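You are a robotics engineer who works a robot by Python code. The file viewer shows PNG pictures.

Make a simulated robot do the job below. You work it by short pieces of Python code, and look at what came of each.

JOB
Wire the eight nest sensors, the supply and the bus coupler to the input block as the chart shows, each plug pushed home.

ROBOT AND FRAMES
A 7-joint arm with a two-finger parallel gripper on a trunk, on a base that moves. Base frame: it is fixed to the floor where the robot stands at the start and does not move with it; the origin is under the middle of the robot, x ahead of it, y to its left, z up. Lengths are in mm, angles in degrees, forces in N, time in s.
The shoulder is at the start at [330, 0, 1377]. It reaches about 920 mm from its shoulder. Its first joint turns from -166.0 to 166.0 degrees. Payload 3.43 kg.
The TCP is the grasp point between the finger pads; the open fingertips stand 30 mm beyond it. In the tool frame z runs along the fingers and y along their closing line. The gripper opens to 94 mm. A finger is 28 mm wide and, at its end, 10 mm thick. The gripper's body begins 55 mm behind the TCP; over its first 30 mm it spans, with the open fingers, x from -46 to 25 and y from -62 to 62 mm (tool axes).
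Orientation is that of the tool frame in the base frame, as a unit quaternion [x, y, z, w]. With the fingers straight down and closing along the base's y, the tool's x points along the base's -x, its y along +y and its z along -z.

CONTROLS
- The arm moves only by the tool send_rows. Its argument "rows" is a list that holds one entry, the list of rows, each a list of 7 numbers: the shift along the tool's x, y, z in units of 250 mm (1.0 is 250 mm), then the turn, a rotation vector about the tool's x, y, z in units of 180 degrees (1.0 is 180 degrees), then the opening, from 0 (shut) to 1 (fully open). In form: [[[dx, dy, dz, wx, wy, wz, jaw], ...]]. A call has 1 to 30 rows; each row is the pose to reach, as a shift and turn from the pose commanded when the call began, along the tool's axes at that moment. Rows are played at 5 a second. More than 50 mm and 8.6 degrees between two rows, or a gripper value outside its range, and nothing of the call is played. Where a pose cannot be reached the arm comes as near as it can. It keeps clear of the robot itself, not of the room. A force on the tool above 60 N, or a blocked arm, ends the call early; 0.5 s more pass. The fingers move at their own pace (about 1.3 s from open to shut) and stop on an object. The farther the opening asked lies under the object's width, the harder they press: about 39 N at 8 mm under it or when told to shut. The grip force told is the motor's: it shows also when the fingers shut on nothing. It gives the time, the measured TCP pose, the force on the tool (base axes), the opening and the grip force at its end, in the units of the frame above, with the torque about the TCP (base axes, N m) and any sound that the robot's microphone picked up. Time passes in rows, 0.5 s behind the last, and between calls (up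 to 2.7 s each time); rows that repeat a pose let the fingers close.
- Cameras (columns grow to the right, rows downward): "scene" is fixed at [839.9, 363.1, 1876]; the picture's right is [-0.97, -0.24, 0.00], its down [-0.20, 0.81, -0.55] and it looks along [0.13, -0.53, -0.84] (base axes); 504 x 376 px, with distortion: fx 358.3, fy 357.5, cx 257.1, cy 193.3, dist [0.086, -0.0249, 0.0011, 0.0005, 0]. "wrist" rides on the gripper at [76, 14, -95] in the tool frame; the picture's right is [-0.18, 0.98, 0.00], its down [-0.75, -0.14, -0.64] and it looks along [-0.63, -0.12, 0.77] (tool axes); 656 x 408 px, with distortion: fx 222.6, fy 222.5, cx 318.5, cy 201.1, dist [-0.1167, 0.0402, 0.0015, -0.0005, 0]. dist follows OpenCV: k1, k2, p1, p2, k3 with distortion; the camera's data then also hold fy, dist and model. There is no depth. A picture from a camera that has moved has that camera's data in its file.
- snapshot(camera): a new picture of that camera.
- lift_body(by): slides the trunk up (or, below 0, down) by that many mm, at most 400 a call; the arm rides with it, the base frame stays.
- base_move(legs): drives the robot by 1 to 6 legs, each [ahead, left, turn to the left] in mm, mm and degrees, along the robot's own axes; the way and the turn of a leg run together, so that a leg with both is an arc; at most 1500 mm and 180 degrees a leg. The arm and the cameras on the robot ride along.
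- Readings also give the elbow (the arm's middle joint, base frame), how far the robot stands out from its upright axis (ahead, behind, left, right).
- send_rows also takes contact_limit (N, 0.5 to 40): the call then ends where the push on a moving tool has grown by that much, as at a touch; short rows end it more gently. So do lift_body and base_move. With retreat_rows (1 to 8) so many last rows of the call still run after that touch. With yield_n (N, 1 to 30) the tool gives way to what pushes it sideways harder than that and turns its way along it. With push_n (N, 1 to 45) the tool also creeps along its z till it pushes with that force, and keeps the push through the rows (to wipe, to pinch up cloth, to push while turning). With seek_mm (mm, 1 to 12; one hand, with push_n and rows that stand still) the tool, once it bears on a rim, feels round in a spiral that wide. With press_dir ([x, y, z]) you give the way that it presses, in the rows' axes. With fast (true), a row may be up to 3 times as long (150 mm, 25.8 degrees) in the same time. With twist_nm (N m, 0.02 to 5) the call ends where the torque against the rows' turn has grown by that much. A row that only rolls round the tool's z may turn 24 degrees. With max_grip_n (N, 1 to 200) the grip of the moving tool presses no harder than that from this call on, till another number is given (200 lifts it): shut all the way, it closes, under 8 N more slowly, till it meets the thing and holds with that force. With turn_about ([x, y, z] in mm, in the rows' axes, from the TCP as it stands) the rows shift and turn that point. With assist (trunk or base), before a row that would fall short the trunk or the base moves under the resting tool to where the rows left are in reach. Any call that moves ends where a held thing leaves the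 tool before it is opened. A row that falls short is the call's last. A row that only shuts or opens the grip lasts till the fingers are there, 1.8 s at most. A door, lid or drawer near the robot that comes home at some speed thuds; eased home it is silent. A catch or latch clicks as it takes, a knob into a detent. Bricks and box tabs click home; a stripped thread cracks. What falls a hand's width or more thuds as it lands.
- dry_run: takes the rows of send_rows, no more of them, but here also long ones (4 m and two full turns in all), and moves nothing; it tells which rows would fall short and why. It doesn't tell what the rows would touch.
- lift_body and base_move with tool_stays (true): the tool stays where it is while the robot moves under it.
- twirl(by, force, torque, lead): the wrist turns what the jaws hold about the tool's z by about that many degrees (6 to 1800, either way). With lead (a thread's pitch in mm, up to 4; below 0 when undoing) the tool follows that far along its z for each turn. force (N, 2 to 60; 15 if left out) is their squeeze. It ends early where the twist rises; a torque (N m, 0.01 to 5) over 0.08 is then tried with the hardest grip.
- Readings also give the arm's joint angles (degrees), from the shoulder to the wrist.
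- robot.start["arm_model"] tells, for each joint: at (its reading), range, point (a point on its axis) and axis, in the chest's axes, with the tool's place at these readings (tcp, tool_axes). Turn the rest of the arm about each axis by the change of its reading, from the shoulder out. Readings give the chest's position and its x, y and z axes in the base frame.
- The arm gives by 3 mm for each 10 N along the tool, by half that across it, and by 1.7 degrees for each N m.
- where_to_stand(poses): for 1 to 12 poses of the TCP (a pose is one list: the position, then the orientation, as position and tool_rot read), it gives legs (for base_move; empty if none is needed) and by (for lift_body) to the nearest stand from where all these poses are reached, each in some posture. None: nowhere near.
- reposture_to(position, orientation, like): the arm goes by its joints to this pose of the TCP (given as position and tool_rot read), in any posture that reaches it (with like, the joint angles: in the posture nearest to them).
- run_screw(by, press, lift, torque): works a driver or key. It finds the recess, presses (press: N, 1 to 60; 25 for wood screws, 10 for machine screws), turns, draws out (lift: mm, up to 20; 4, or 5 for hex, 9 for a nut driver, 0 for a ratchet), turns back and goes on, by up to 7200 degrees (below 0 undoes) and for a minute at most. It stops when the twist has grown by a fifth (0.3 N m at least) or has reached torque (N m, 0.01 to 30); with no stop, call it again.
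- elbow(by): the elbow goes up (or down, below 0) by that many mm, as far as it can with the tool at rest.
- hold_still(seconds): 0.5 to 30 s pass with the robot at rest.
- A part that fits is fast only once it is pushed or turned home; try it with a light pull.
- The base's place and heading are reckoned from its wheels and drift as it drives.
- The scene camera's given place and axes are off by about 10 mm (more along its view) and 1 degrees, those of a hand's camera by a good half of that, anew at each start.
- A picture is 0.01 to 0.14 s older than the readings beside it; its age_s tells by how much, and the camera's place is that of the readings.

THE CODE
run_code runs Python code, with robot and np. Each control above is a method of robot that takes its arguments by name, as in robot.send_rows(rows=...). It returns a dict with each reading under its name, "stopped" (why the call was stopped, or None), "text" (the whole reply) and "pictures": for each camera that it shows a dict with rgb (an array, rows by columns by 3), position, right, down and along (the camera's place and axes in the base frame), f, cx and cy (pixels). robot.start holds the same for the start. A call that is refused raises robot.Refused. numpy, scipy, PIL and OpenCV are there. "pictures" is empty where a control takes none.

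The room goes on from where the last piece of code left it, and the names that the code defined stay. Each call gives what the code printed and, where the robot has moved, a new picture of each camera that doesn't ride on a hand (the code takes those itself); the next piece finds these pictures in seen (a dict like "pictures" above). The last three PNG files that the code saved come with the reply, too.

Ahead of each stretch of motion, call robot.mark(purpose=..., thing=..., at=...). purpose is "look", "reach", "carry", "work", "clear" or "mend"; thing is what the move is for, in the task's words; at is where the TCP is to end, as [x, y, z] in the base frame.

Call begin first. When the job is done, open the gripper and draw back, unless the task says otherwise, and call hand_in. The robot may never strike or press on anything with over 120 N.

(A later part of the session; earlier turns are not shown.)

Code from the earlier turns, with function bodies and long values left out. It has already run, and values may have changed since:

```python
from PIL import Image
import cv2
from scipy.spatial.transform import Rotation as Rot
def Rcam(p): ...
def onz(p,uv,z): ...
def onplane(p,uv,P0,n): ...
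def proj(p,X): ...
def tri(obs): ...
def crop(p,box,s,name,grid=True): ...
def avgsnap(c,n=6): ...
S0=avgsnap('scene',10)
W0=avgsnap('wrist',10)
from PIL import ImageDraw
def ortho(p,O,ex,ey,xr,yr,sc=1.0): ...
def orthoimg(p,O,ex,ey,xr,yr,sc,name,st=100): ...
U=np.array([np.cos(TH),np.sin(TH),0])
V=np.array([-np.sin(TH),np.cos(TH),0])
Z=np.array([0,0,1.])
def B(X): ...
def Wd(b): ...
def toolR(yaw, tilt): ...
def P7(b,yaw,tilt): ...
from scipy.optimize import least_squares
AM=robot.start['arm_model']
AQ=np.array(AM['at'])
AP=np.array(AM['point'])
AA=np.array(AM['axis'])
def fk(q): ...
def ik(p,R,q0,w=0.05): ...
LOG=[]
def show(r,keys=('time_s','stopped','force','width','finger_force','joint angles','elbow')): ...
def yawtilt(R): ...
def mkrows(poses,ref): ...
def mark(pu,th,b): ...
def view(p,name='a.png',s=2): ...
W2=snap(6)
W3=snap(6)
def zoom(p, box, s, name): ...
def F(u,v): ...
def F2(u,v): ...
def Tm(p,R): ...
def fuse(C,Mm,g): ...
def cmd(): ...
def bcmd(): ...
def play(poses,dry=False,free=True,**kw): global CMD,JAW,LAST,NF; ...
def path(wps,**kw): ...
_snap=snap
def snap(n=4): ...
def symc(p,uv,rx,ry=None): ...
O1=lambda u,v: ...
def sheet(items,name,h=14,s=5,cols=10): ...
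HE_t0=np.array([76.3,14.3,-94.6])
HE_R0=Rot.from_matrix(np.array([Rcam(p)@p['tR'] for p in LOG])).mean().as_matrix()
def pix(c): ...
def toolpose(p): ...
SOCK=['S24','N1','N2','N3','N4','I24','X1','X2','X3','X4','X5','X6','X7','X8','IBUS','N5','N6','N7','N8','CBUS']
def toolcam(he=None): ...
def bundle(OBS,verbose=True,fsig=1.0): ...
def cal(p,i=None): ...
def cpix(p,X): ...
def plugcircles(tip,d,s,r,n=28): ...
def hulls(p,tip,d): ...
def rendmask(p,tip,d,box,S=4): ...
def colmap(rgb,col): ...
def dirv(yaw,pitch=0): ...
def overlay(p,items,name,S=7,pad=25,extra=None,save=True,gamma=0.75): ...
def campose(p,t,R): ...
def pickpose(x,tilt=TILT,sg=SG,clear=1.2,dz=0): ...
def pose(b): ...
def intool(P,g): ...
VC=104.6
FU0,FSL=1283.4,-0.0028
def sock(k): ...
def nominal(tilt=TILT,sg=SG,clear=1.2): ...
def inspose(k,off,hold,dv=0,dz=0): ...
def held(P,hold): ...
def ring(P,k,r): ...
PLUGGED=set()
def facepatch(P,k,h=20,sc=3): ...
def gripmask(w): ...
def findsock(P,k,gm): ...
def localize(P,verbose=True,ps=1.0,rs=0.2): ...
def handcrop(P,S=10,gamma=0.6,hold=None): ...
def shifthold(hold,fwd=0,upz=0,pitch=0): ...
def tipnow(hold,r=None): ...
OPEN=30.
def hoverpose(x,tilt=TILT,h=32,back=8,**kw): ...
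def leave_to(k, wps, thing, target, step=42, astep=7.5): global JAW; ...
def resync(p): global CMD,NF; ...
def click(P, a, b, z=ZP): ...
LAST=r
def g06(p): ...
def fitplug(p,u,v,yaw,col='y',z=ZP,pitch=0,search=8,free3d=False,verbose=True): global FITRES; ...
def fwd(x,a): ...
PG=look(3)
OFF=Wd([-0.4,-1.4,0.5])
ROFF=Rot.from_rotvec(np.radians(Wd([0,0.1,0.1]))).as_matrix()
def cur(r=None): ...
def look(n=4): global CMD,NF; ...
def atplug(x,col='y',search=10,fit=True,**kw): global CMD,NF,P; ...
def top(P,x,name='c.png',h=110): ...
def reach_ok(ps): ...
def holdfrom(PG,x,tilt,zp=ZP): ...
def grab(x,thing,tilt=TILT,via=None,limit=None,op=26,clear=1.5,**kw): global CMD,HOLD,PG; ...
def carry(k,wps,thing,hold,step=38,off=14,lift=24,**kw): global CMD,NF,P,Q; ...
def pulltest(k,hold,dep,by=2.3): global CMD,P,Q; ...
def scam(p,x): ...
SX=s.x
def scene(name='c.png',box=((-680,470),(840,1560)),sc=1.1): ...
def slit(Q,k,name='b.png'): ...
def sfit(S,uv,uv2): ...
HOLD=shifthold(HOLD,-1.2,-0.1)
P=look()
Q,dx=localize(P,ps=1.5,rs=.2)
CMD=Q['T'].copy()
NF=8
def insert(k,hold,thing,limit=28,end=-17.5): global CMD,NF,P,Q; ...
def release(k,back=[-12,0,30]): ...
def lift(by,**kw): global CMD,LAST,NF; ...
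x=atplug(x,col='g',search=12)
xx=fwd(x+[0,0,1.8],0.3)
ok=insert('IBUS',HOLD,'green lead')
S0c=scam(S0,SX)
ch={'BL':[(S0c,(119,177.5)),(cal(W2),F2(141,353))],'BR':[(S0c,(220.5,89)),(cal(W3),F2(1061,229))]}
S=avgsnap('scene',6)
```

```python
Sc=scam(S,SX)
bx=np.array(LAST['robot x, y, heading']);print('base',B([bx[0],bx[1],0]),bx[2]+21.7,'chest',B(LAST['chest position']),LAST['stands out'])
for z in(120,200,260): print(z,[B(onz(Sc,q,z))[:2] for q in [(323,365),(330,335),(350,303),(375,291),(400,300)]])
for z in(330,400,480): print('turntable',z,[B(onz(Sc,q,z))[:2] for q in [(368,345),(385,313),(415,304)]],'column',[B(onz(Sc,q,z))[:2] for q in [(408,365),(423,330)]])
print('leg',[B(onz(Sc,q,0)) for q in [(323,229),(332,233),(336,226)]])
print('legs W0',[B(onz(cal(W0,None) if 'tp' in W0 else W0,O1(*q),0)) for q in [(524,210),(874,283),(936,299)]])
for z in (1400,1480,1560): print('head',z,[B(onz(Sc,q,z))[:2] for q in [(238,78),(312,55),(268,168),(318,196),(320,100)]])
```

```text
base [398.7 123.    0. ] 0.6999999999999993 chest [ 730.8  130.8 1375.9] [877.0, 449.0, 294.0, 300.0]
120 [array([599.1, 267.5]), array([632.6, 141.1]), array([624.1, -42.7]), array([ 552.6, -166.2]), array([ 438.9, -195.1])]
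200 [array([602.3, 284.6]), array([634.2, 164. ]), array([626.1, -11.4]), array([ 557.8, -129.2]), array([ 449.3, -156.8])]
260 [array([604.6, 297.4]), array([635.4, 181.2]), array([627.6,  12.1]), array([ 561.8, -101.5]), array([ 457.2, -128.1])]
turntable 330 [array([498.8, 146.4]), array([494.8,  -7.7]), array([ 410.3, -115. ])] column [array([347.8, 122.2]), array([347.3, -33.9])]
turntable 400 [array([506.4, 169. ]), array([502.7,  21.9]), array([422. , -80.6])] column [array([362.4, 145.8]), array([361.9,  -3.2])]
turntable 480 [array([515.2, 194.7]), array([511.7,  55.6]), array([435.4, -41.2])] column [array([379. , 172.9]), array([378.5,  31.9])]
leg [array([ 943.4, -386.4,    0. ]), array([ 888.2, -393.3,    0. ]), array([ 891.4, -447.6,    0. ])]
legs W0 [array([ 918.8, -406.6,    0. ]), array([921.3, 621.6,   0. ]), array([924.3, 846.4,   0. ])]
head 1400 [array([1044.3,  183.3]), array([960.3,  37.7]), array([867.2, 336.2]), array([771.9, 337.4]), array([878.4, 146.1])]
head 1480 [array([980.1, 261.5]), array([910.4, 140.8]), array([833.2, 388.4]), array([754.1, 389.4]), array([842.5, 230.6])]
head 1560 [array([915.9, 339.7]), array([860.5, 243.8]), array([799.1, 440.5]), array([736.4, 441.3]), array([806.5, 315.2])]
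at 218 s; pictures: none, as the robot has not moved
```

```python
_PL=PLUGGED.copy();REFS=[]
for i,p in enumerate(LOG):
    if len(p.get('socks',[]))>=3:
        t,R=toolpose(p) if 'M' not in p else (p['M'][:3,3],p['M'][:3,:3]);ob=p['socks']
        if 'M' not in p: t=t+OFF
        X=Wd(np.array([sock(o[0]) for o in ob]));uv=np.array([o[3] for o in ob])
        mk=lambda x:campose(p,t+Wd(x[:3]),Rot.from_rotvec(np.radians(Wd(x[3:]))).as_matrix()@R)
        s=least_squares(lambda x:np.r_[((cpix(mk(x),X)-uv)/0.2).ravel(),x[:3]/2,x[3:]/.25],np.zeros(6));REFS.append((i,mk(s.x),gripmask(p['w'])))
def facegrid(c,hw,hh,sc=2):
    XX,YY=np.meshgrid(np.arange(-hw*sc,hw*sc+1)/sc,np.arange(hh*sc,-hh*sc-1,-1)/sc);return Wd(c)-XX[...,None]*V+YY[...,None]*Z
def rect(P,c,hw,hh,gm):
    G=facegrid(c,hw,hh);cc=(Wd(c)-P['position'])@Rcam(P).T
    if cc[2]<30 or np.hypot(cc[0],cc[1])/cc[2]>1.6 or np.linalg.norm(cc)>330: return None
    q=cpix(P,G.reshape(-1,3)).astype(np.float32).reshape(*G.shape[:2],2)
    I=cv2.remap(P['rgb'].astype(np.float32)@np.array([.4,.5,.1],np.float32),q[...,0],q[...,1],cv2.INTER_CUBIC)
    vis=cv2.remap(gm,q[...,0],q[...,1],cv2.INTER_NEAREST,borderMode=cv2.BORDER_CONSTANT,borderValue=1)==0
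    res=np.sqrt(abs(np.linalg.det(np.array([q[0,-1]-q[0,0],q[-1,0]-q[0,0]])))/(4*hw*hh));return I,vis,res
FE={k:(sock(k)+[0,0,23],19,11) for k in SOCK}
def fc(v,z): return np.array([FU0+FSL*v,v,z])
for nm,v,z in [('tL1',VC+325,894),('tL2',VC+280,894),('tL3',VC+235,894),('tR1',VC-235,894),('tR2',VC-280,894),('tR3',VC-325,894),('tI1',VC+50,951),('tI2',VC,951),('tI3',VC-50,951)]: FE[nm]=(fc(v,z),21,9)
TPL={}
for k,(c,hw,hh) in FE.items():
    best=None
    for i,q,gm in REFS:
        o=rect(q,c,hw,hh,gm)
        if o and o[1].all():
            view_d=Wd(c)-q['position'];sc=o[2]*(view_d@U/np.linalg.norm(view_d))**1.5*(1.25 if i<30 else 1)
            if best is None or sc>best[0]: best=(sc,i,o[0])
    if best: TPL[k]=best[2]
ims=[cv2.copyMakeBorder(cv2.normalize(t,None,0,255,cv2.NORM_MINMAX).astype(np.uint8),0,50-t.shape[0],0,90-t.shape[1],cv2.BORDER_CONSTANT) for t in TPL.values()]
while len(ims)%8: ims.append(ims[0]*0)
Image.fromarray(cv2.resize(np.vstack([np.hstack(ims[i:i+8]) for i in range(0,len(ims),8)]),None,fx=2,fy=2)).save('a.png');print(list(TPL))
def labels(P,m=6):
    gm=gripmask(P['w']);out=[]
    for k,t in TPL.items():
        c,hw,hh=FE[k];o=rect(P,c,hw+m,hh+m,gm)
        if not o: continue
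        I,vis,res=o;Rr=cv2.matchTemplate(cv2.GaussianBlur(I,(0,0),1),cv2.GaussianBlur(t,(0,0),1),cv2.TM_CCOEFF_NORMED);_,mx,_,(a,b)=cv2.minMaxLoc(Rr)
        if mx<0.85 or a in(0,Rr.shape[1]-1) or b in(0,Rr.shape[0]-1) or vis[b:b+t.shape[0],a:a+t.shape[1]].mean()<0.97: continue
        sub=lambda l,c_,r:0.5*(l-r)/(l-2*c_+r);dx=(a+sub(*Rr[b,a-1:a+2]))/2-m;dy=m-(b+sub(*Rr[b-1:b+2,a]))/2
        out.append((k,c,cpix(P,Wd(c)-dx*V+dy*Z)[0],-dx,dy,mx))
    return out
_loc=localize
def localize(P,verbose=True,ps=1.0,rs=0.2,m=6):
    P0=P;Q=P;x=np.zeros(6)
    def mk(x): return campose(P0,P0['T'][:3,3]+Wd(x[:3]),Rot.from_rotvec(np.radians(Wd(x[3:]))).as_matrix()@P0['T'][:3,:3])
    for it in range(2 if m<=6 else 3):
        lb=labels(Q,m if it==0 else 5);ob=[]
        if it>0 or not lb:
            gm=gripmask(P['w'])
            for k in SOCK:
                if k not in PLUGGED:
                    o=findsock(Q,k,gm)
                    if o is not None and o[1]<0.25: ob.append((k,)+o)
        if not lb and not ob: P['socks']=[];return P,x
        X=Wd(np.array([l[1] for l in lb]+[sock(o[0]) for o in ob]));uv=np.array([l[2] for l in lb]+[o[3] for o in ob]);sg=np.array([.4]*len(lb)+[.25]*len(ob))[:,None]
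        s=least_squares(lambda x:np.r_[((cpix(mk(x),X)-uv)/sg).ravel(),x[:3]/ps,x[3:]/rs],x,loss='soft_l1',f_scale=1.5);x=s.x;Q=mk(x)
    P['socks']=lb+ob;Q['socks']=P['socks']
    if verbose: print(' located by',[l[0] for l in lb],[o[0] for o in ob],'fix',np.round(x,2).tolist(),'rms px',round(float(np.sqrt(np.mean((cpix(Q,X)-uv)**2))),2))
    return Q,x
Pp=look();Q1,_=localize(Pp,ps=2);Q2,_=_loc(Pp,ps=2)
Pb=campose(Pp,Pp['T'][:3,3]+Wd([5,-7,1]),Pp['T'][:3,:3]);Q3,_=localize(Pb,ps=10,m=14)
print(B(Q1['T'][:3,3]),B(Q2['T'][:3,3]),B(Q3['T'][:3,3]))
```

```text
['S24', 'N1', 'N2', 'N3', 'N4', 'I24', 'X1', 'X2', 'X3', 'X4', 'X5', 'X6', 'X7', 'X8', 'IBUS', 'N5', 'N6', 'N7', 'N8', 'CBUS', 'tL1', 'tL2', 'tL3', 'tR1', 'tR2', 'tR3', 'tI1', 'tI2', 'tI3']
 located by ['X2', 'X3', 'X5', 'X6', 'X7', 'X8', 'N5', 'N6', 'N7', 'N8', 'tR1', 'tR2', 'tR3', 'tI2'] ['X3', 'X4', 'N8'] fix [-0.25, -1.02, 0.32, -0.01, 0.11, 0.03] rms px 0.09
X3(0.8,-0.1|0.13) X4(0.8,-0.2|0.04) N8(1.4,-0.2|0.06)
 pose fix [-0.14, -0.86, 0.26, -0.04, 0.0, -0.03] rms px 0.02
 located by ['X2', 'X3', 'X5', 'X6', 'X7', 'X8', 'N5', 'N6', 'N7', 'N8', 'tR1', 'tR2', 'tR3', 'tI2'] ['X3', 'X4', 'N8'] fix [-5.25, 5.97, -0.68, -0.01, 0.11, 0.03] rms px 0.09
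[1254.3  -30.7  903.9] [1254.4  -30.5  903.8] [1254.3  -30.7  903.9]
at 218 s; pictures: a.png
```

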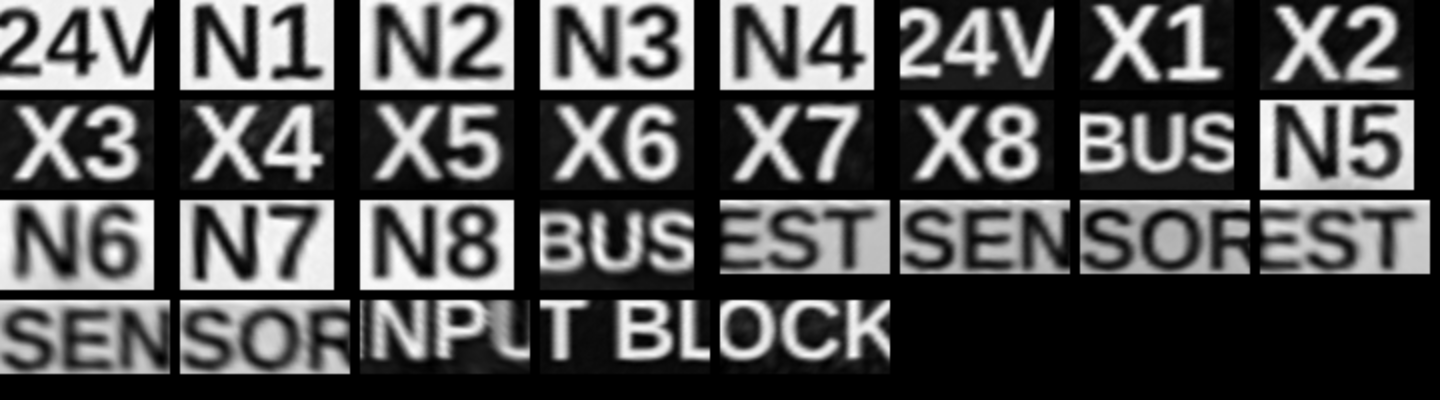

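```python
TOFF=Tm(OFF,np.eye(3))
def cur(r=None):
    r=r or LAST
    T=TOFF@Tm(np.array(r['position'],float),Rot.from_quat(r['tool_rot']).as_matrix());return T[:3,3],ROFF@T[:3,:3]
def look(n=4):
    p=_snap(n);R2=Rcam(p).T@HE_R0;T=TOFF@Tm(p['position']-R2@HE_t0,R2);t2=T[:3,3];R2=ROFF@T[:3,:3]
    p['cam2']=(t2,R2);p['M']=fuse(Tm(p['tp'],p['tR']),Tm(t2,R2),.5);p['cp'],p['cR']=cmd()
    return campose(p,p['M'][:3,3],p['M'][:3,:3])
def basepos():
    b=np.array(LAST['robot x, y, heading']);T=TOFF@Tm([b[0],b[1],0],Rot.from_euler('z',b[2],degrees=True).as_matrix())
    return B(T[:3,3])[:2],np.degrees(np.arctan2(T[1,0],T[0,0]))+21.7
def drive(u,v,**kw):
    global LAST,CMD,NF
    p,h=basepos();d=np.array([u,v])-p;a=np.radians(h)
    r=robot.base_move(legs=[[float(d[0]*np.cos(a)+d[1]*np.sin(a)),float(-d[0]*np.sin(a)+d[1]*np.cos(a)),0.]],**kw);LAST=r;show(r);print('base',basepos(),'chest',B(r['chest position']))
    CMD=Tm(*cur());NF=1;return r
CMD=Q1['T'].copy();CMD[:3,3]+=Wd([-2.3,0,0])
R3=[1507,-281,-90]
leave_to('IBUS',[[1190,20,1010,-12,16,OPEN],[1150,80,1075,-35,10,OPEN]],'rearmost yellow lead, right plug',pickpose(R3,8))
drive(590,-400)
lift(-76)
P=look();view(P)
```

```text
meas-cmd [ 0.3  0.4 -0.6] [0.34, 0.07, -0.09]
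bench [1252.8  -28.9  902.8] {'time_s': 219.8, 'stopped': None, 'force': [0.2, -0.2, -0.4], 'width': 30.2, 'finger_force': 0.1, 'joint angles': [-9.1, 20.3, 29.1, 89.3, -2.4, -86.7, -19.8], 'elbow': [877.3, -201.0, 1039.4]}
   ["joints allow a turn about the tool's z of: [260.0, -160.0]"]
 meas-cmd [-1.2 -0.   1.1] [0.26, -0.09, -0.01]
bench [1149.2   81.4 1075.6] {'time_s': 222.2, 'stopped': None, 'force': [0.7, -0.9, -0.7], 'width': 30.2, 'finger_force': 0.0, 'joint angles': [-49.4, 41.0, 64.0, 114.9, -45.4, -115.4, -2.5], 'elbow': [964.3, -55.1, 1109.9]}
   ["joints allow a turn about the tool's z of: [190.0, -170.0]"]
bench [1350.1 -441.6 1074.8] {'time_s': 225.4, 'stopped': None, 'force': [0.2, 0.4, 0.2], 'width': 30.2, 'finger_force': 0.0, 'joint angles': [-49.3, 41.0, 64.0, 114.9, -45.4, -115.4, -2.5], 'elbow': [960.9, -615.9, 1109.1]}
base (array([ 597.6, -397.7]), np.float64(0.6000000000000014)) chest [ 929.3 -391.5 1377.4]
bench [1348.  -440.5  999.9] {'time_s': 226.8, 'stopped': None, 'force': [-0.2, -0.2, -0.8], 'width': 30.2, 'finger_force': 0.0, 'joint angles': [-49.4, 41.1, 64.1, 114.8, -45.4, -115.3, -2.5], 'elbow': [962.8, -613.9, 1037.0]}
at 227 s; pictures: scene, a.png
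```

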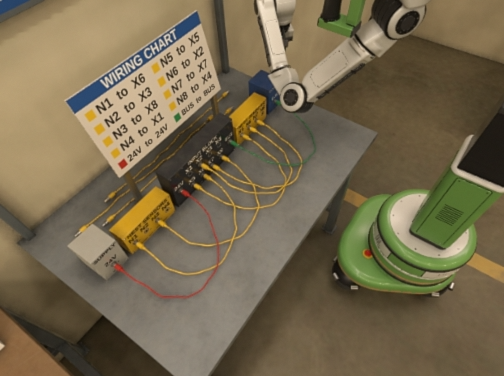

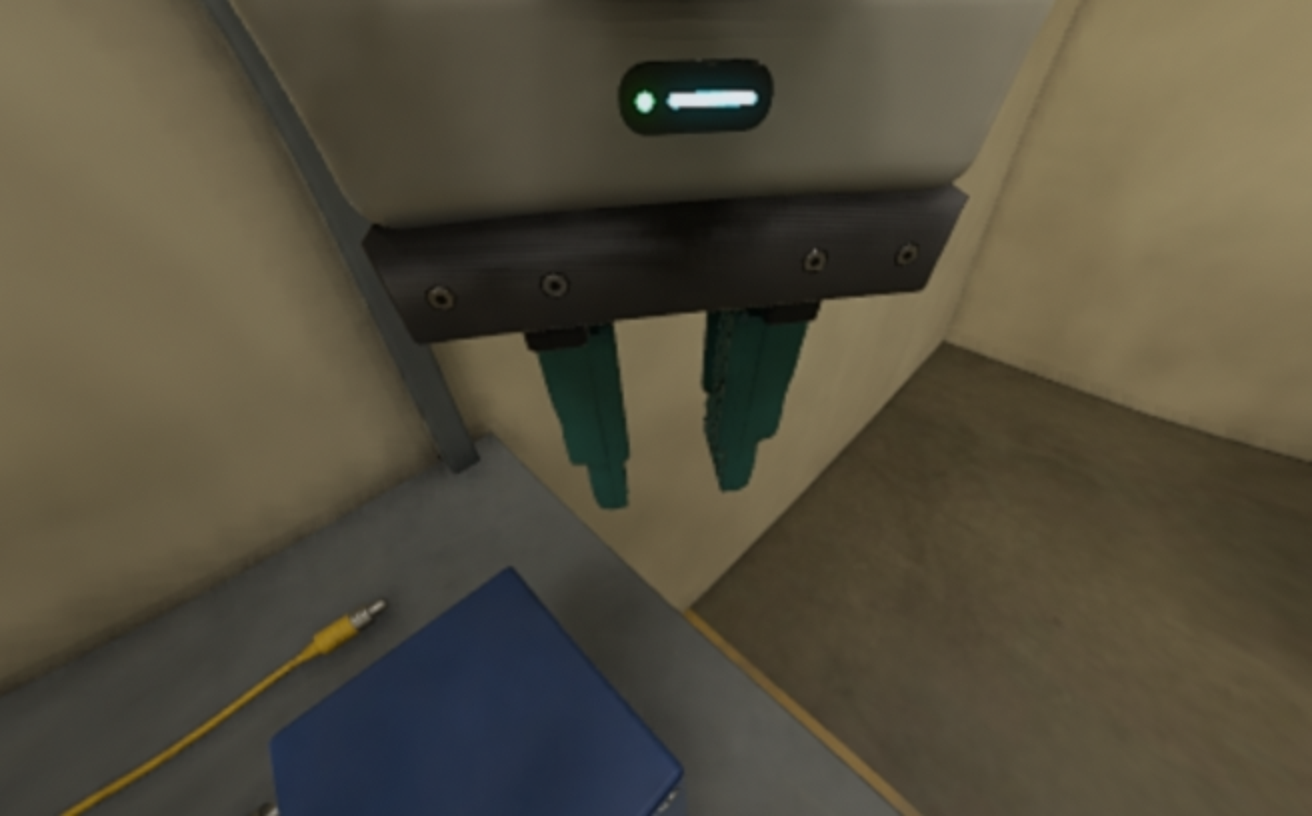

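```python
x0=click(P,(336,634),(375,608));x,g=fitplug(P,*x0,search=4)
print('coupler top',[B(onz(P,F2(*q),926)) for q in [(512,567),(684,770),(270,741)]],'upright',[B(onz(P,F2(*q),800)) for q in [(456,473),(480,459),(443,461),(494,434)]])
def links(q=None,r=None):
    r=r or LAST;q=np.array(r['joint angles']) if q is None else q
    A=np.array(r['chest axes']).T;c=np.array(r['chest position'])
    R=np.eye(3);t=np.zeros(3);pts=[];ax=[]
    for i in range(7):
        pts.append(R@AP[i]+t);ax.append(R@AA[i]);Ri=Rot.from_rotvec(AA[i]/np.linalg.norm(AA[i])*np.radians(q[i]-AQ[i])).as_matrix();t=t+R@(AP[i]-Ri@AP[i]);R=R@Ri
    W=lambda p:B(TOFF[:3,:3]@(A@p+c)+TOFF[:3,3])
    side=pts[4]+ax[4]*((pts[5]-pts[4])@ax[4]);e=(side-pts[5])/np.linalg.norm(side-pts[5])
    return dict(elbow=W(pts[3]),fore=W(pts[4]),side=W(side),wrist=W(pts[5]),cap=W(side+e*35),cap2=W(pts[5]-e*35),tcp=W(R@np.array(AM['tcp'])+t))
CHART=np.array([[1399+61*a,v,980+270*a] for a in np.linspace(0,1,28) for v in np.linspace(-143,353,50)])
def segd(Pts,a,b):
    d=b-a;t=np.clip((Pts-a)@d/(d@d),0,1);return np.linalg.norm(Pts-a-t[:,None]*d,axis=1).min()
def chartgap(L): return round(min(segd(CHART,L['fore'],L['side'])-42,segd(CHART,L['cap'],L['cap2'])-48,segd(CHART,L['wrist'],(L['wrist']+L['tcp'])/2)-48),1)
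L=links();print(L,chartgap(L))
def predict(b,q0,w=0.3):
    A=np.array(LAST['chest axes']).T;c=np.array(LAST['chest position']);Ti=np.linalg.inv(TOFF)
    p=A.T@(Ti[:3,:3]@Wd(b[:3])+Ti[:3,3]-c);R=A.T@Ti[:3,:3]@toolR(b[3],b[4]);q,e=ik(p,R,np.array(q0,float),w);return q,e
for tl in(0,3,8):
    pk=pickpose(x,tl,sg=36)
    for q0 in ([-49,41,64,60,-45,-80,60],[-20,55,0,55,0,-80,70],[20,55,-50,55,30,-80,70]):
        q,e=predict(pk,q0,3);L=links(q);print(tl,q,round(e,1),L['elbow'],chartgap(L))
```

```text
plug [1514.6 -288.5  -88.7] res 0.0191
coupler top [array([1388.8, -388.3,  926. ]), array([1291.2, -388.2,  926. ]), array([1389.4, -299. ,  926. ])] upright [array([1600.4, -413. ,  800. ]), array([1600.4, -437.2,  800. ]), array([1624.1, -410.6,  800. ]), array([1621.9, -463.3,  800. ])]
{'elbow': array([1119.4, -217. , 1035.5]), 'fore': array([1215.5, -258.2, 1075. ]), 'side': array([1358.9, -371.4, 1204. ]), 'wrist': array([1319.3, -422.5, 1203.2]), 'cap': array([1380.3, -343.7, 1204.5]), 'cap2': array([1297.9, -450.2, 1202.7]), 'tcp': array([1349. , -442. , 1001.3])} 163.8
0 [-38.7  53.9  64.7  50.4 -47.  -83.3  83.2] 5.1 [1189.6 -221.9 1098.6] 29.2
0 [-20.4  40.2  10.1  55.2  -6.4 -95.  101.1] 3.5 [1181.2 -301.7 1044.7] 46.2
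0 [  6.3  41.  -42.9  62.5  27.  -94.6 119.7] 5.7 [1194.6 -392.6 1042.4] 33.1
3 [-39.3  53.5  63.4  49.7 -48.9 -82.9  85.3] 5.6 [1186.8 -219.8 1096.9] 21.0
3 [-20.8  40.4   8.6  54.1  -8.3 -94.9 102.5] 3.4 [1181.4 -298.7 1046. ] 39.3
3 [  5.3  41.6 -43.8  61.5  25.2 -95.3 120.8] 5.6 [1196.7 -387.3 1044.7] 24.3
8 [-40.   52.8  61.   48.1 -52.1 -82.5  88.9] 6.7 [1182.8 -217.2 1094.2] 7.0
8 [-21.3  41.    6.1  52.  -11.5 -94.9 104.9] 3.4 [1182.2 -294.  1048.6] 30.5
8 [  3.4  42.6 -45.3  59.4  22.4 -96.4 122.6] 5.6 [1200.5 -378.1 1048.9] 12.3
at 227 s; pictures: none, as the robot has not moved
```

```python
def shiftmap(d):
    global TOFF,CMD
    T=Tm(Wd(d),np.eye(3));TOFF=T@TOFF;CMD=T@CMD
shiftmap([-7,9,0]);x=x+[-7,9,0]
def armover(name='c.png',box=(190,0,400,200),s=5):
    S=scam(avgsnap('scene',4),SX);L=links();im=crop(S,box,s,name,grid=False);d=ImageDraw.Draw(im)
    for k,r in dict(fore=42,side=42,cap=10,cap2=10,wrist=48,tcp=5,elbow=55).items():
        X=Wd(L[k]);c=proj(S,X)[0];rr=r*S['f']/((X-S['position'])@S['along']);c=(c-box[:2]+.5)*s
        d.ellipse([c[0]-rr*s,c[1]-rr*s,c[0]+rr*s,c[1]+rr*s],outline=(255,0,255))
    im.save(name);print({k:v for k,v in L.items()},'gap',chartgap(L))
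pk=pickpose(x,2,sg=38)
ps=path([[1465,-385,985,-72,4,OPEN],np.r_[pk[0],pk[1]-40,905,pk[3],2,OPEN]],step=35)
if reach_ok(ps+path([np.r_[pk+[0,-5,25,0,0],OPEN],np.r_[pk,OPEN]],start=np.r_[pk[0],pk[1]-40,905,pk[3],2,OPEN])):
    play(ps,contact_limit=None) if False else play(ps)
    x=atplug(x,search=8);armover()
```

```text
meas-cmd [ 1.6 -2.  -0.1] [0.03, 0.08, 0.11]
bench [1516.5 -323.5  904.4] {'time_s': 229.3, 'stopped': None, 'force': [0.1, 0.3, 0.1], 'width': 30.2, 'finger_force': 0.0, 'joint angles': [-39.9, 63.0, 75.4, 58.4, -61.6, -86.8, 73.8], 'elbow': [1047.8, -634.3, 1144.3]}
   ["joints allow a turn about the tool's z of: [100.0, -260.0]"]
plug [1508.5 -278.5  -90.5] res 0.0244
{'elbow': array([1199.8, -193.7, 1140.5]), 'fore': array([1308.9, -189.4, 1116.7]), 'side': array([1524.7, -247.3, 1106.2]), 'wrist': array([1508.1, -309.7, 1108.4]), 'cap': array([1533.7, -213.5, 1105.1]), 'cap2': array([1499.1, -343.5, 1109.6]), 'tcp': array([1508.1, -316.9,  903.6])} gap 33.8
at 229 s; pictures: scene, a.png, b.png, c.png
```

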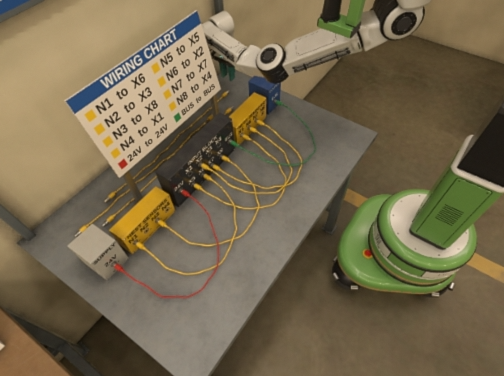

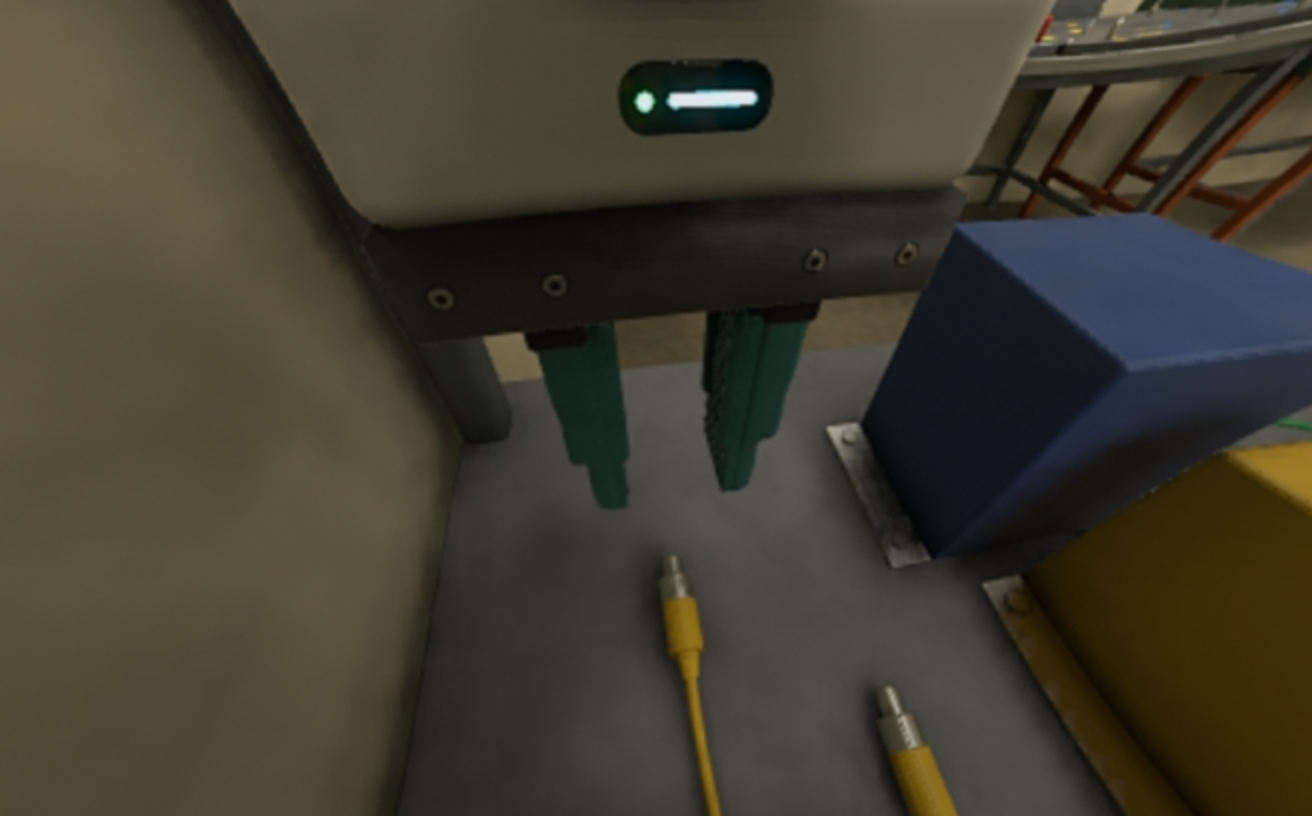

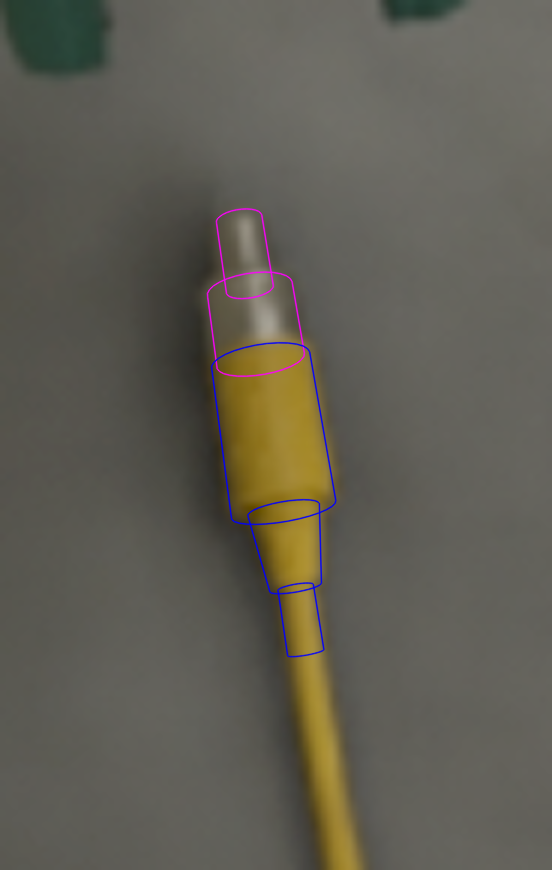

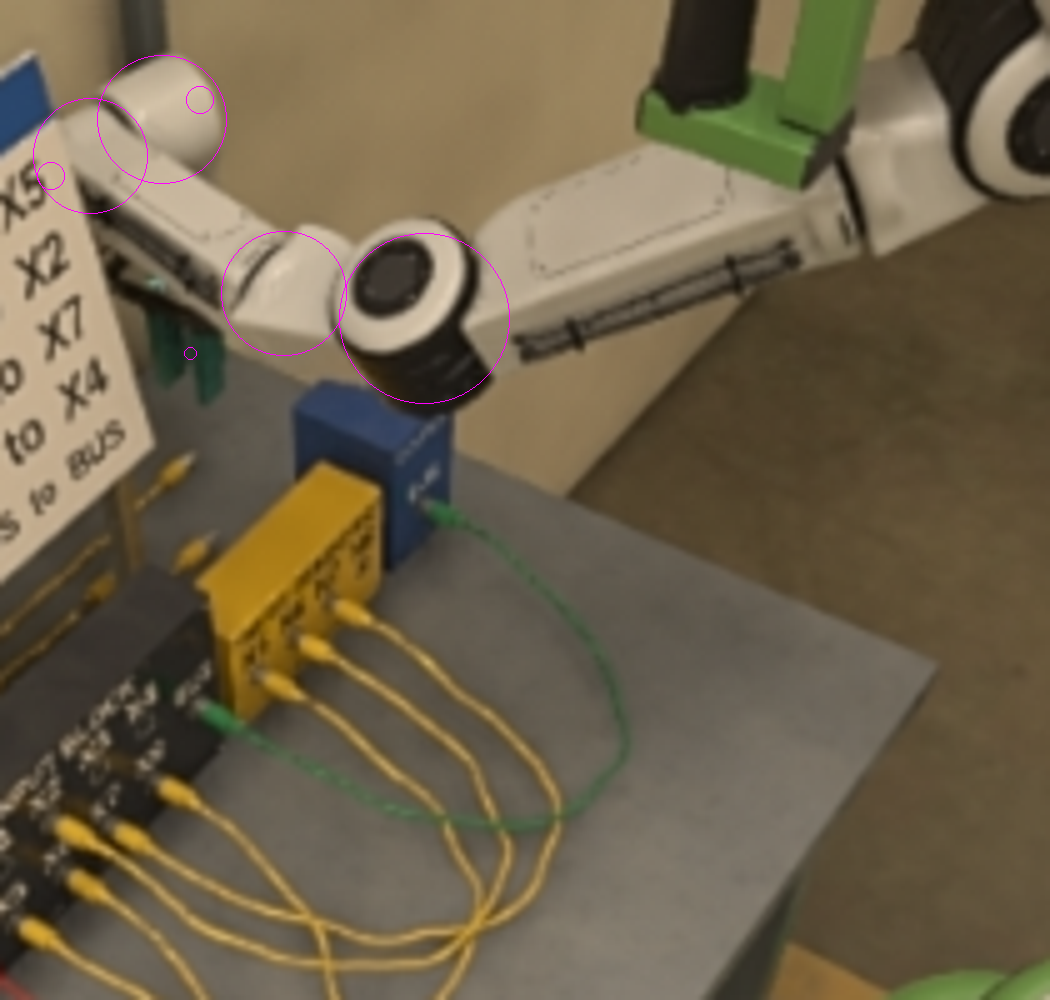

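```python
mark('reach','rearmost yellow lead, right plug',pickpose(x,2,sg=38))
r=robot.elbow(by=-90);LAST=r;show(r);print(r['text'][-300:])
L=links();print(L,chartgap(L))
pk=pickpose(x,2,sg=38);q,e=predict(pk,LAST['joint angles'],1);L=links(q);print(q,e,L,chartgap(L))
x=atplug(x,search=0)
```

```text
bench [1516.3 -323.   904. ] {'time_s': 231.1, 'stopped': None, 'force': [-0.8, -0.2, 0.9], 'width': 30.2, 'finger_force': 0.2, 'joint angles': [-25.8, 43.4, 25.0, 65.1, -19.6, -105.1, 91.1], 'elbow': [1001.7, -700.8, 1058.9]}
 91.1]
elbow: [1001.7, -700.8, 1058.9]
trunk travel left (down, up): [-497.0, 113.0]
robot x, y, heading: [409.1, -588.9, -21.1]
stands out: [966.0, 450.0, 297.0, 290.0]
chest position: [720.5, -708.1, 1301.5]
chest axes: [[0.9336, -0.3583, -0.0002], [0.3583, 0.9336, -0.0001], [0.0002, 0.0001, 1.0]]
{'elbow': array([1181. , -273.3, 1056. ]), 'fore': array([1291.3, -256. , 1048.7]), 'side': array([1507. , -244.2, 1106.6]), 'wrist': array([1509.9, -308.7, 1108.9]), 'cap': array([1505.4, -209.2, 1105.3]), 'cap2': array([1511.5, -343.7, 1110.1]), 'tcp': array([1509.9, -316.1,  904. ])} 53.0
[-27.9  42.6  24.4  53.4 -18.2 -93.5  99.6] 0.33587075599112026 {'elbow': array([1173.6, -265.3, 1052.1]), 'fore': array([1277.7, -237.8, 1022. ]), 'side': array([1498.2, -202.2, 1034.5]), 'wrist': array([1508.3, -266. , 1036.7]), 'cap': array([1492.6, -167.7, 1033.3]), 'cap2': array([1513.9, -300.5, 1037.9]), 'tcp': array([1508.3, -273.1,  831.8])} 30.5
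plug [1508.3 -278.8  -90.7] res 0.0261
at 231 s; pictures: scene, a.png, b.png
```

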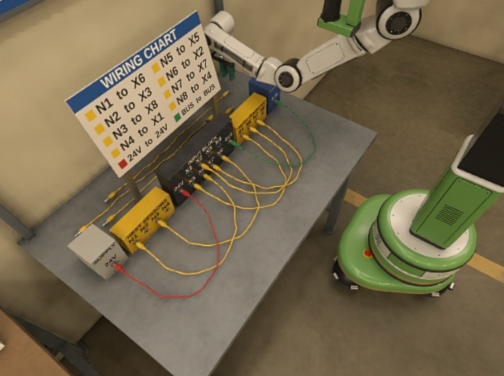

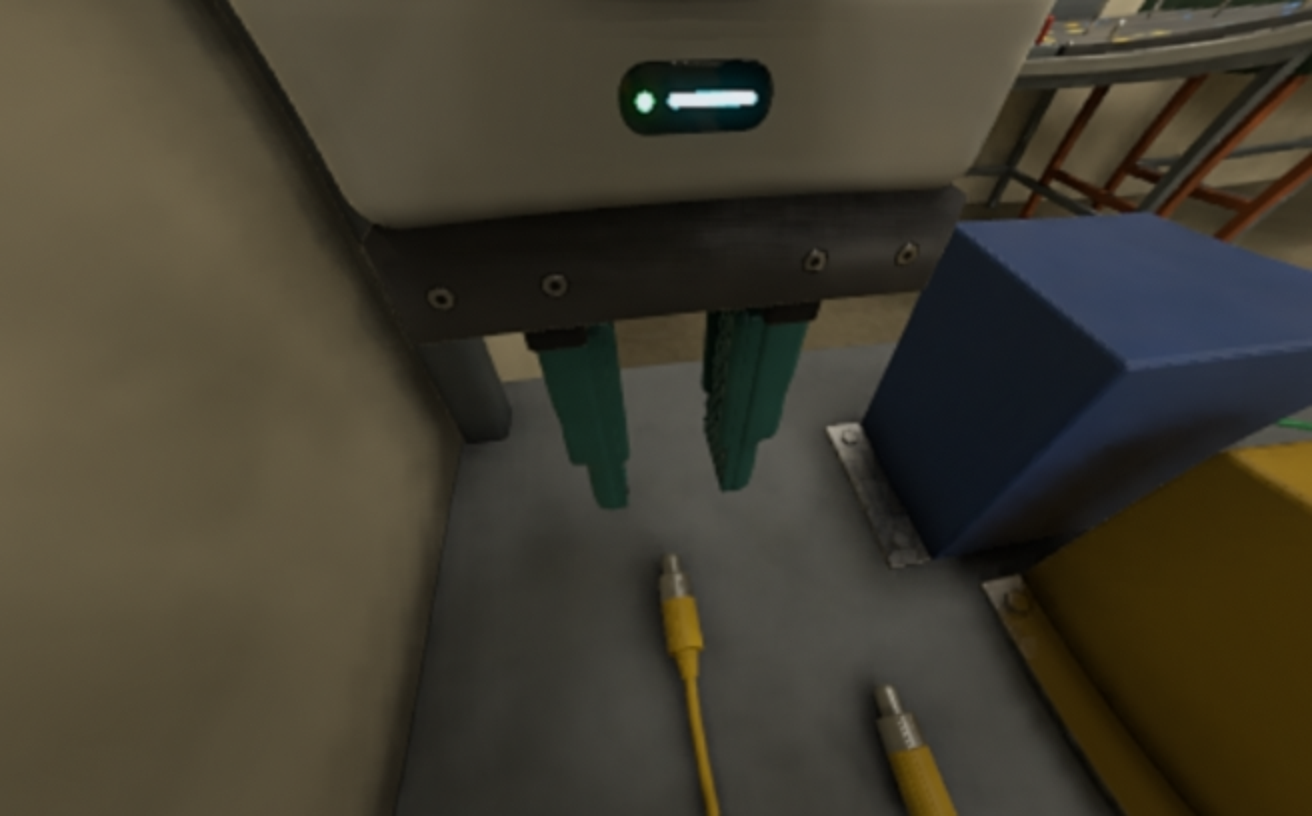

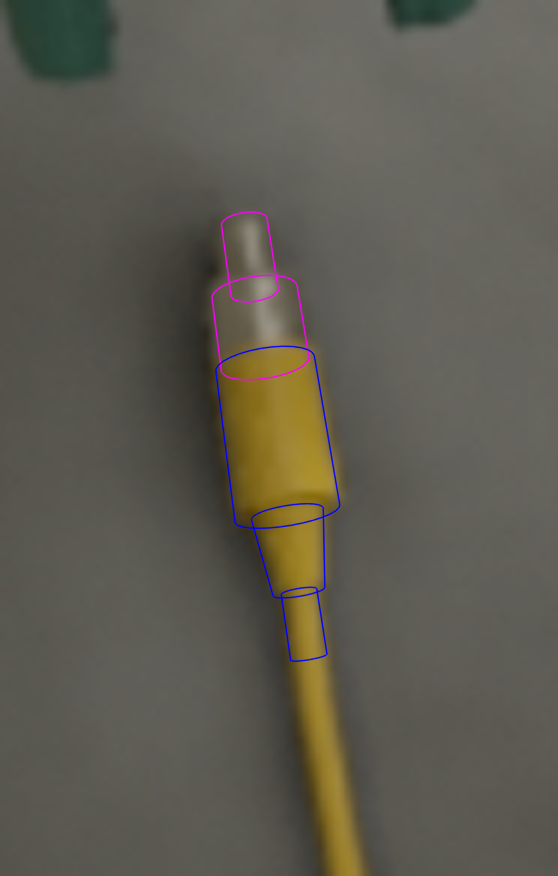

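```python
ok=grab(fwd(x,0.3),'rearmost yellow lead, right plug',tilt=2,sg=38,limit=10,clear=1.8);print(ok)
armover();Image.fromarray(handcrop(PG,hold=HOLD)).save('b.png');view(PG)
```

```text
meas-cmd [-0.7  1.  -0.9] [0.22, -0.09, -0.1]
bench [1515.1 -280.2  830.9] {'time_s': 235.8, 'stopped': None, 'force': [0.0, -0.3, -0.5], 'width': 13.4, 'finger_force': 39.5, 'joint angles': [-27.7, 42.8, 24.4, 52.8, -18.1, -93.0, 100.0], 'elbow': [999.0, -690.6, 1057.6]}
   ["joints allow a turn about the tool's z of: [80.0, -300.0]"]
hold vs nominal: fwd 8.9 up 0.1 tilt 1.8
True
{'elbow': array([1174.9, -265.8, 1053.2]), 'fore': array([1278.8, -238.4, 1022.4]), 'side': array([1499.4, -202.8, 1033.4]), 'wrist': array([1509.6, -266.6, 1035.4]), 'cap': array([1493.9, -168.3, 1032.3]), 'cap2': array([1515.1, -301.2, 1036.5]), 'tcp': array([1510. , -273. ,  830.5])} gap 31.2
at 236 s; pictures: scene, c.png, b.png, a.png
```

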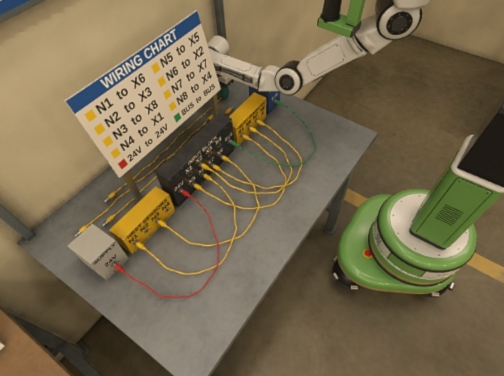

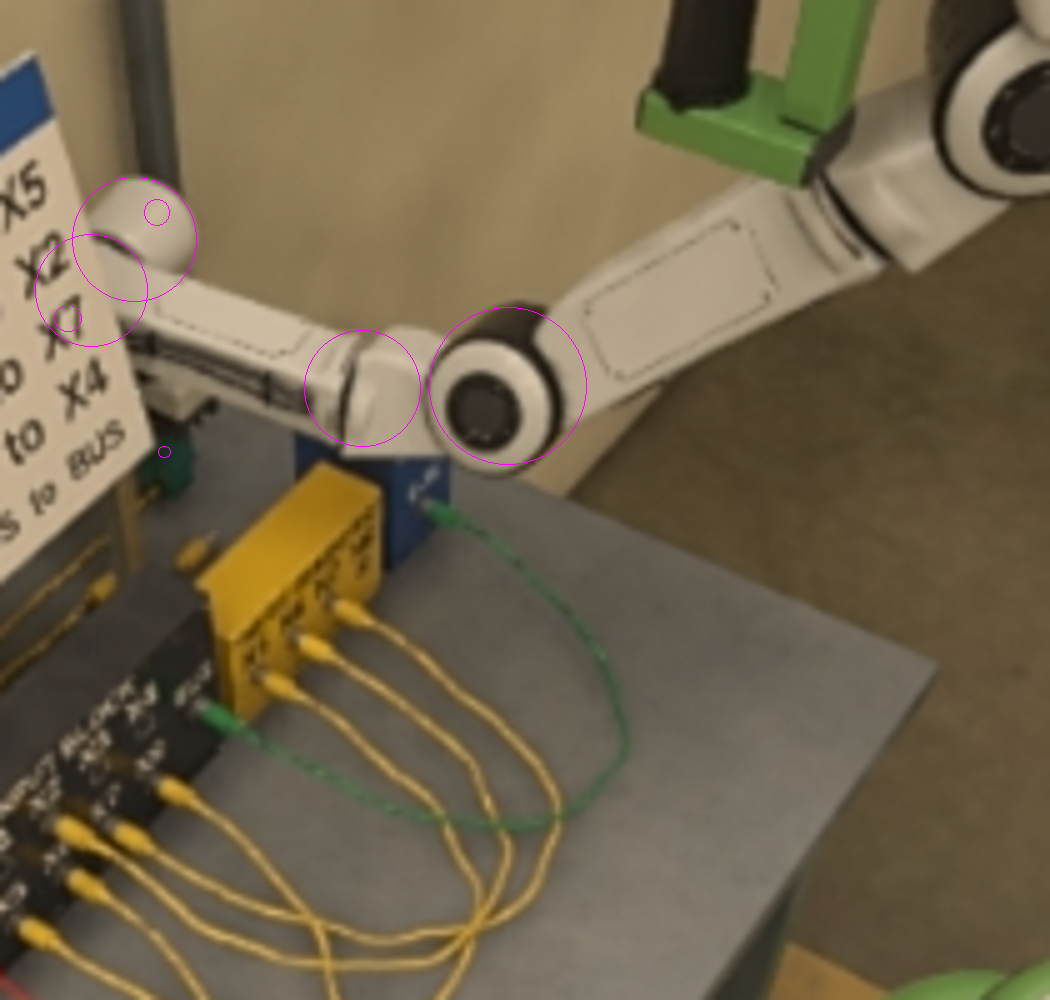

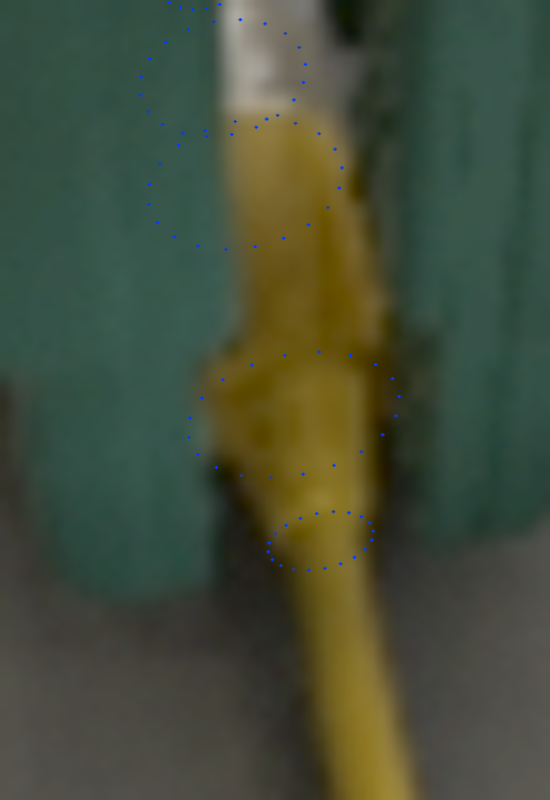

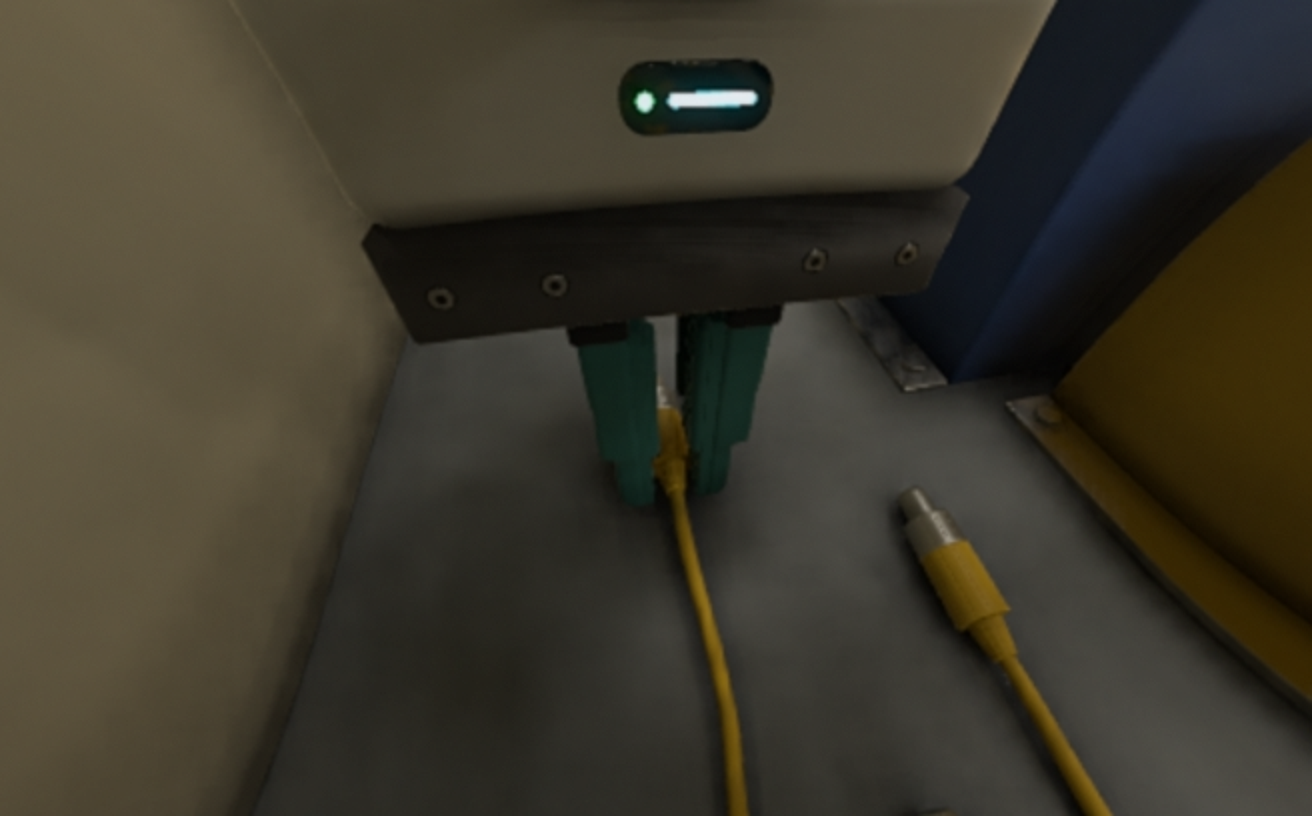

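```python
PG3=PG;HOLD3=HOLD
wps=[[1508,-298,868,-85,3,0],[1508,-340,975,-42,20,0],[1510,-340,1150,-6,45,0],[1510,-320,1350,0,68,0],[1505,-300,1540,0,80,0]]
ps=path(wps,step=38);print(len(ps),reach_ok(ps))
def simulate(ps,w=1.0):
    q=np.array(LAST['joint angles'])
    for p,R,_ in ps:
        b=np.r_[B(p),yawtilt(R)];q,e=predict(b,q,w);L=links(q);print(b,q,round(e,1),L['elbow'],chartgap(L))
simulate(ps[::2])
```

```text
25 True
[1508.1 -284.4  847.3  -88.6    2.3] [-27.5  42.2  24.5  56.8 -18.5 -96.3  96.2] 0.1 [1173.1 -267.8 1050.4] 37.9
[1508.  -314.5  898.7  -75.5    5.7] [ -25.7   41.5   21.4   65.8  -20.3 -103.9   80.3] 0.3 [1173.4 -275.5 1047.3] 38.7
[1508.  -330.5  928.1  -61.6   10.9] [ -24.3   39.6   17.2   72.3  -22.2 -106.    65.9] 0.2 [1167.7 -282.5 1039.1] 28.6
[1508.  -338.9  957.2  -48.1   17. ] [ -23.3   37.    13.1   79.9  -23.6 -106.1   52.3] 0.2 [1158.  -289.1 1028. ] 14.0
[1508.2 -340.   999.4  -34.9   23.7] [ -22.3   35.2    9.5   88.8  -24.2 -105.9   39. ] 0.2 [1150.8 -294.2 1020.4] 5.5
[1508.9 -340.  1048.4  -21.9   31. ] [ -20.8   34.3    6.6   98.1  -22.7 -105.1   25.9] 0.2 [1148.6 -299.9 1016.8] 23.5
[1509.8 -340.  1110.3  -10.    39.7] [ -18.9   35.2    4.7  107.3  -18.9 -104.3   13.9] 0.2 [1155.1 -305.  1020.7] 61.5
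[1510.  -338.7 1185.4   -4.2   49.6] [ -17.6   38.9    3.3  113.8  -16.9 -103.8    7.5] 0.1 [1173.4 -303.6 1037.1] 100.6
[1510.  -331.  1260.1   -1.4   58.9] [ -17.3   44.2    1.8  117.   -16.5 -102.8    4.8] 0.1 [1195.7 -297.  1062.3] 139.7
[1510.  -321.7 1334.7   -0.    66.7] [ -17.2   51.     0.1  117.2  -16.7 -102.     3.6] 0.1 [1220.6 -288.4 1097.8] 166.3
[1509.3 -313.9 1409.4    0.    72.6] [ -17.1   59.2   -1.5  114.5  -17.6 -101.8    3.3] 0.1 [1245.1 -279.9 1144.3] 160.6
[1507.1 -306.  1484.     0.    77.4] [ -17.    68.    -3.1  109.9  -18.1 -101.5    3.5] 0.1 [1264.1 -273.  1198. ] 158.5
[1505. -300. 1540.   -0.   80.] [ -17.1   75.1   -4.   104.8  -18.1 -101.1    3.8] 0.1 [1273.5 -269.  1243.1] 169.0
at 236 s; pictures: scene
```

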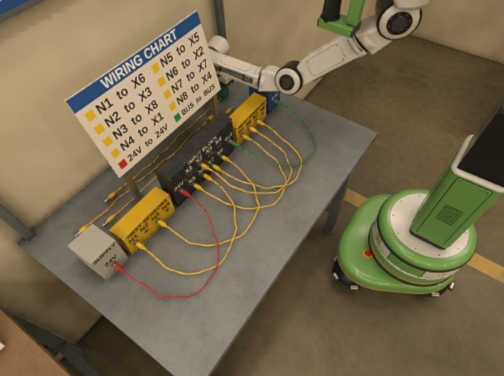

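```python
wps=[[1508,-300,866,-82,2,0],[1508,-350,935,-35,7,0],[1510,-360,1020,-6,22,0],[1510,-345,1170,0,46,0],[1510,-320,1350,0,68,0],[1505,-300,1540,0,80,0]]
ps=path(wps,step=38);okk=reach_ok(ps);print(len(ps),okk)
q=np.array(LAST['joint angles']);gs=[]
for p,R,_ in ps:
    q,e=predict(np.r_[B(p),yawtilt(R)],q,1);gs.append((chartgap(links(q)),round(q[5])))
print([(float(a),b) for a,b in gs])
if okk and min(g[0] for g in gs)>25:
    mark('carry','rearmost yellow lead, out from behind the boxes',wps[-1])
    r=play(ps);P=look();view(P);S=avgsnap('scene',4);crop(S,(140,0,400,220),5,'c.png')
```

```text
27 True
[(38.6, -96), (45.2, -101), (50.1, -103), (53.9, -104), (56.6, -106), (58.0, -106), (58.1, -107), (57.5, -108), (55.9, -109), (54.6, -109), (55.3, -109), (59.2, -109), (66.1, -109), (74.8, -108), (85.6, -107), (98.8, -106), (113.2, -106), (128.6, -105), (144.7, -103), (161.8, -102), (165.0, -102), (161.4, -101), (158.2, -101), (156.3, -101), (156.4, -101), (162.4, -101), (167.9, -101)]
 meas-cmd [-0.2  0.8 -0.8] [-0.19, 0.06, -0.04]
bench [1512.2 -306.8 1538.7] {'time_s': 241.6, 'stopped': None, 'force': [0.6, 0.2, -0.2], 'width': 13.2, 'finger_force': 38.9, 'joint angles': [-16.7, 75.0, -4.6, 104.8, -17.8, -101.1, 4.3], 'elbow': [1086.1, -734.4, 1239.9]}
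   ["joints allow a turn about the tool's z of: [120.0, -260.0]"]
at 244 s; pictures: scene, a.png, c.png
```

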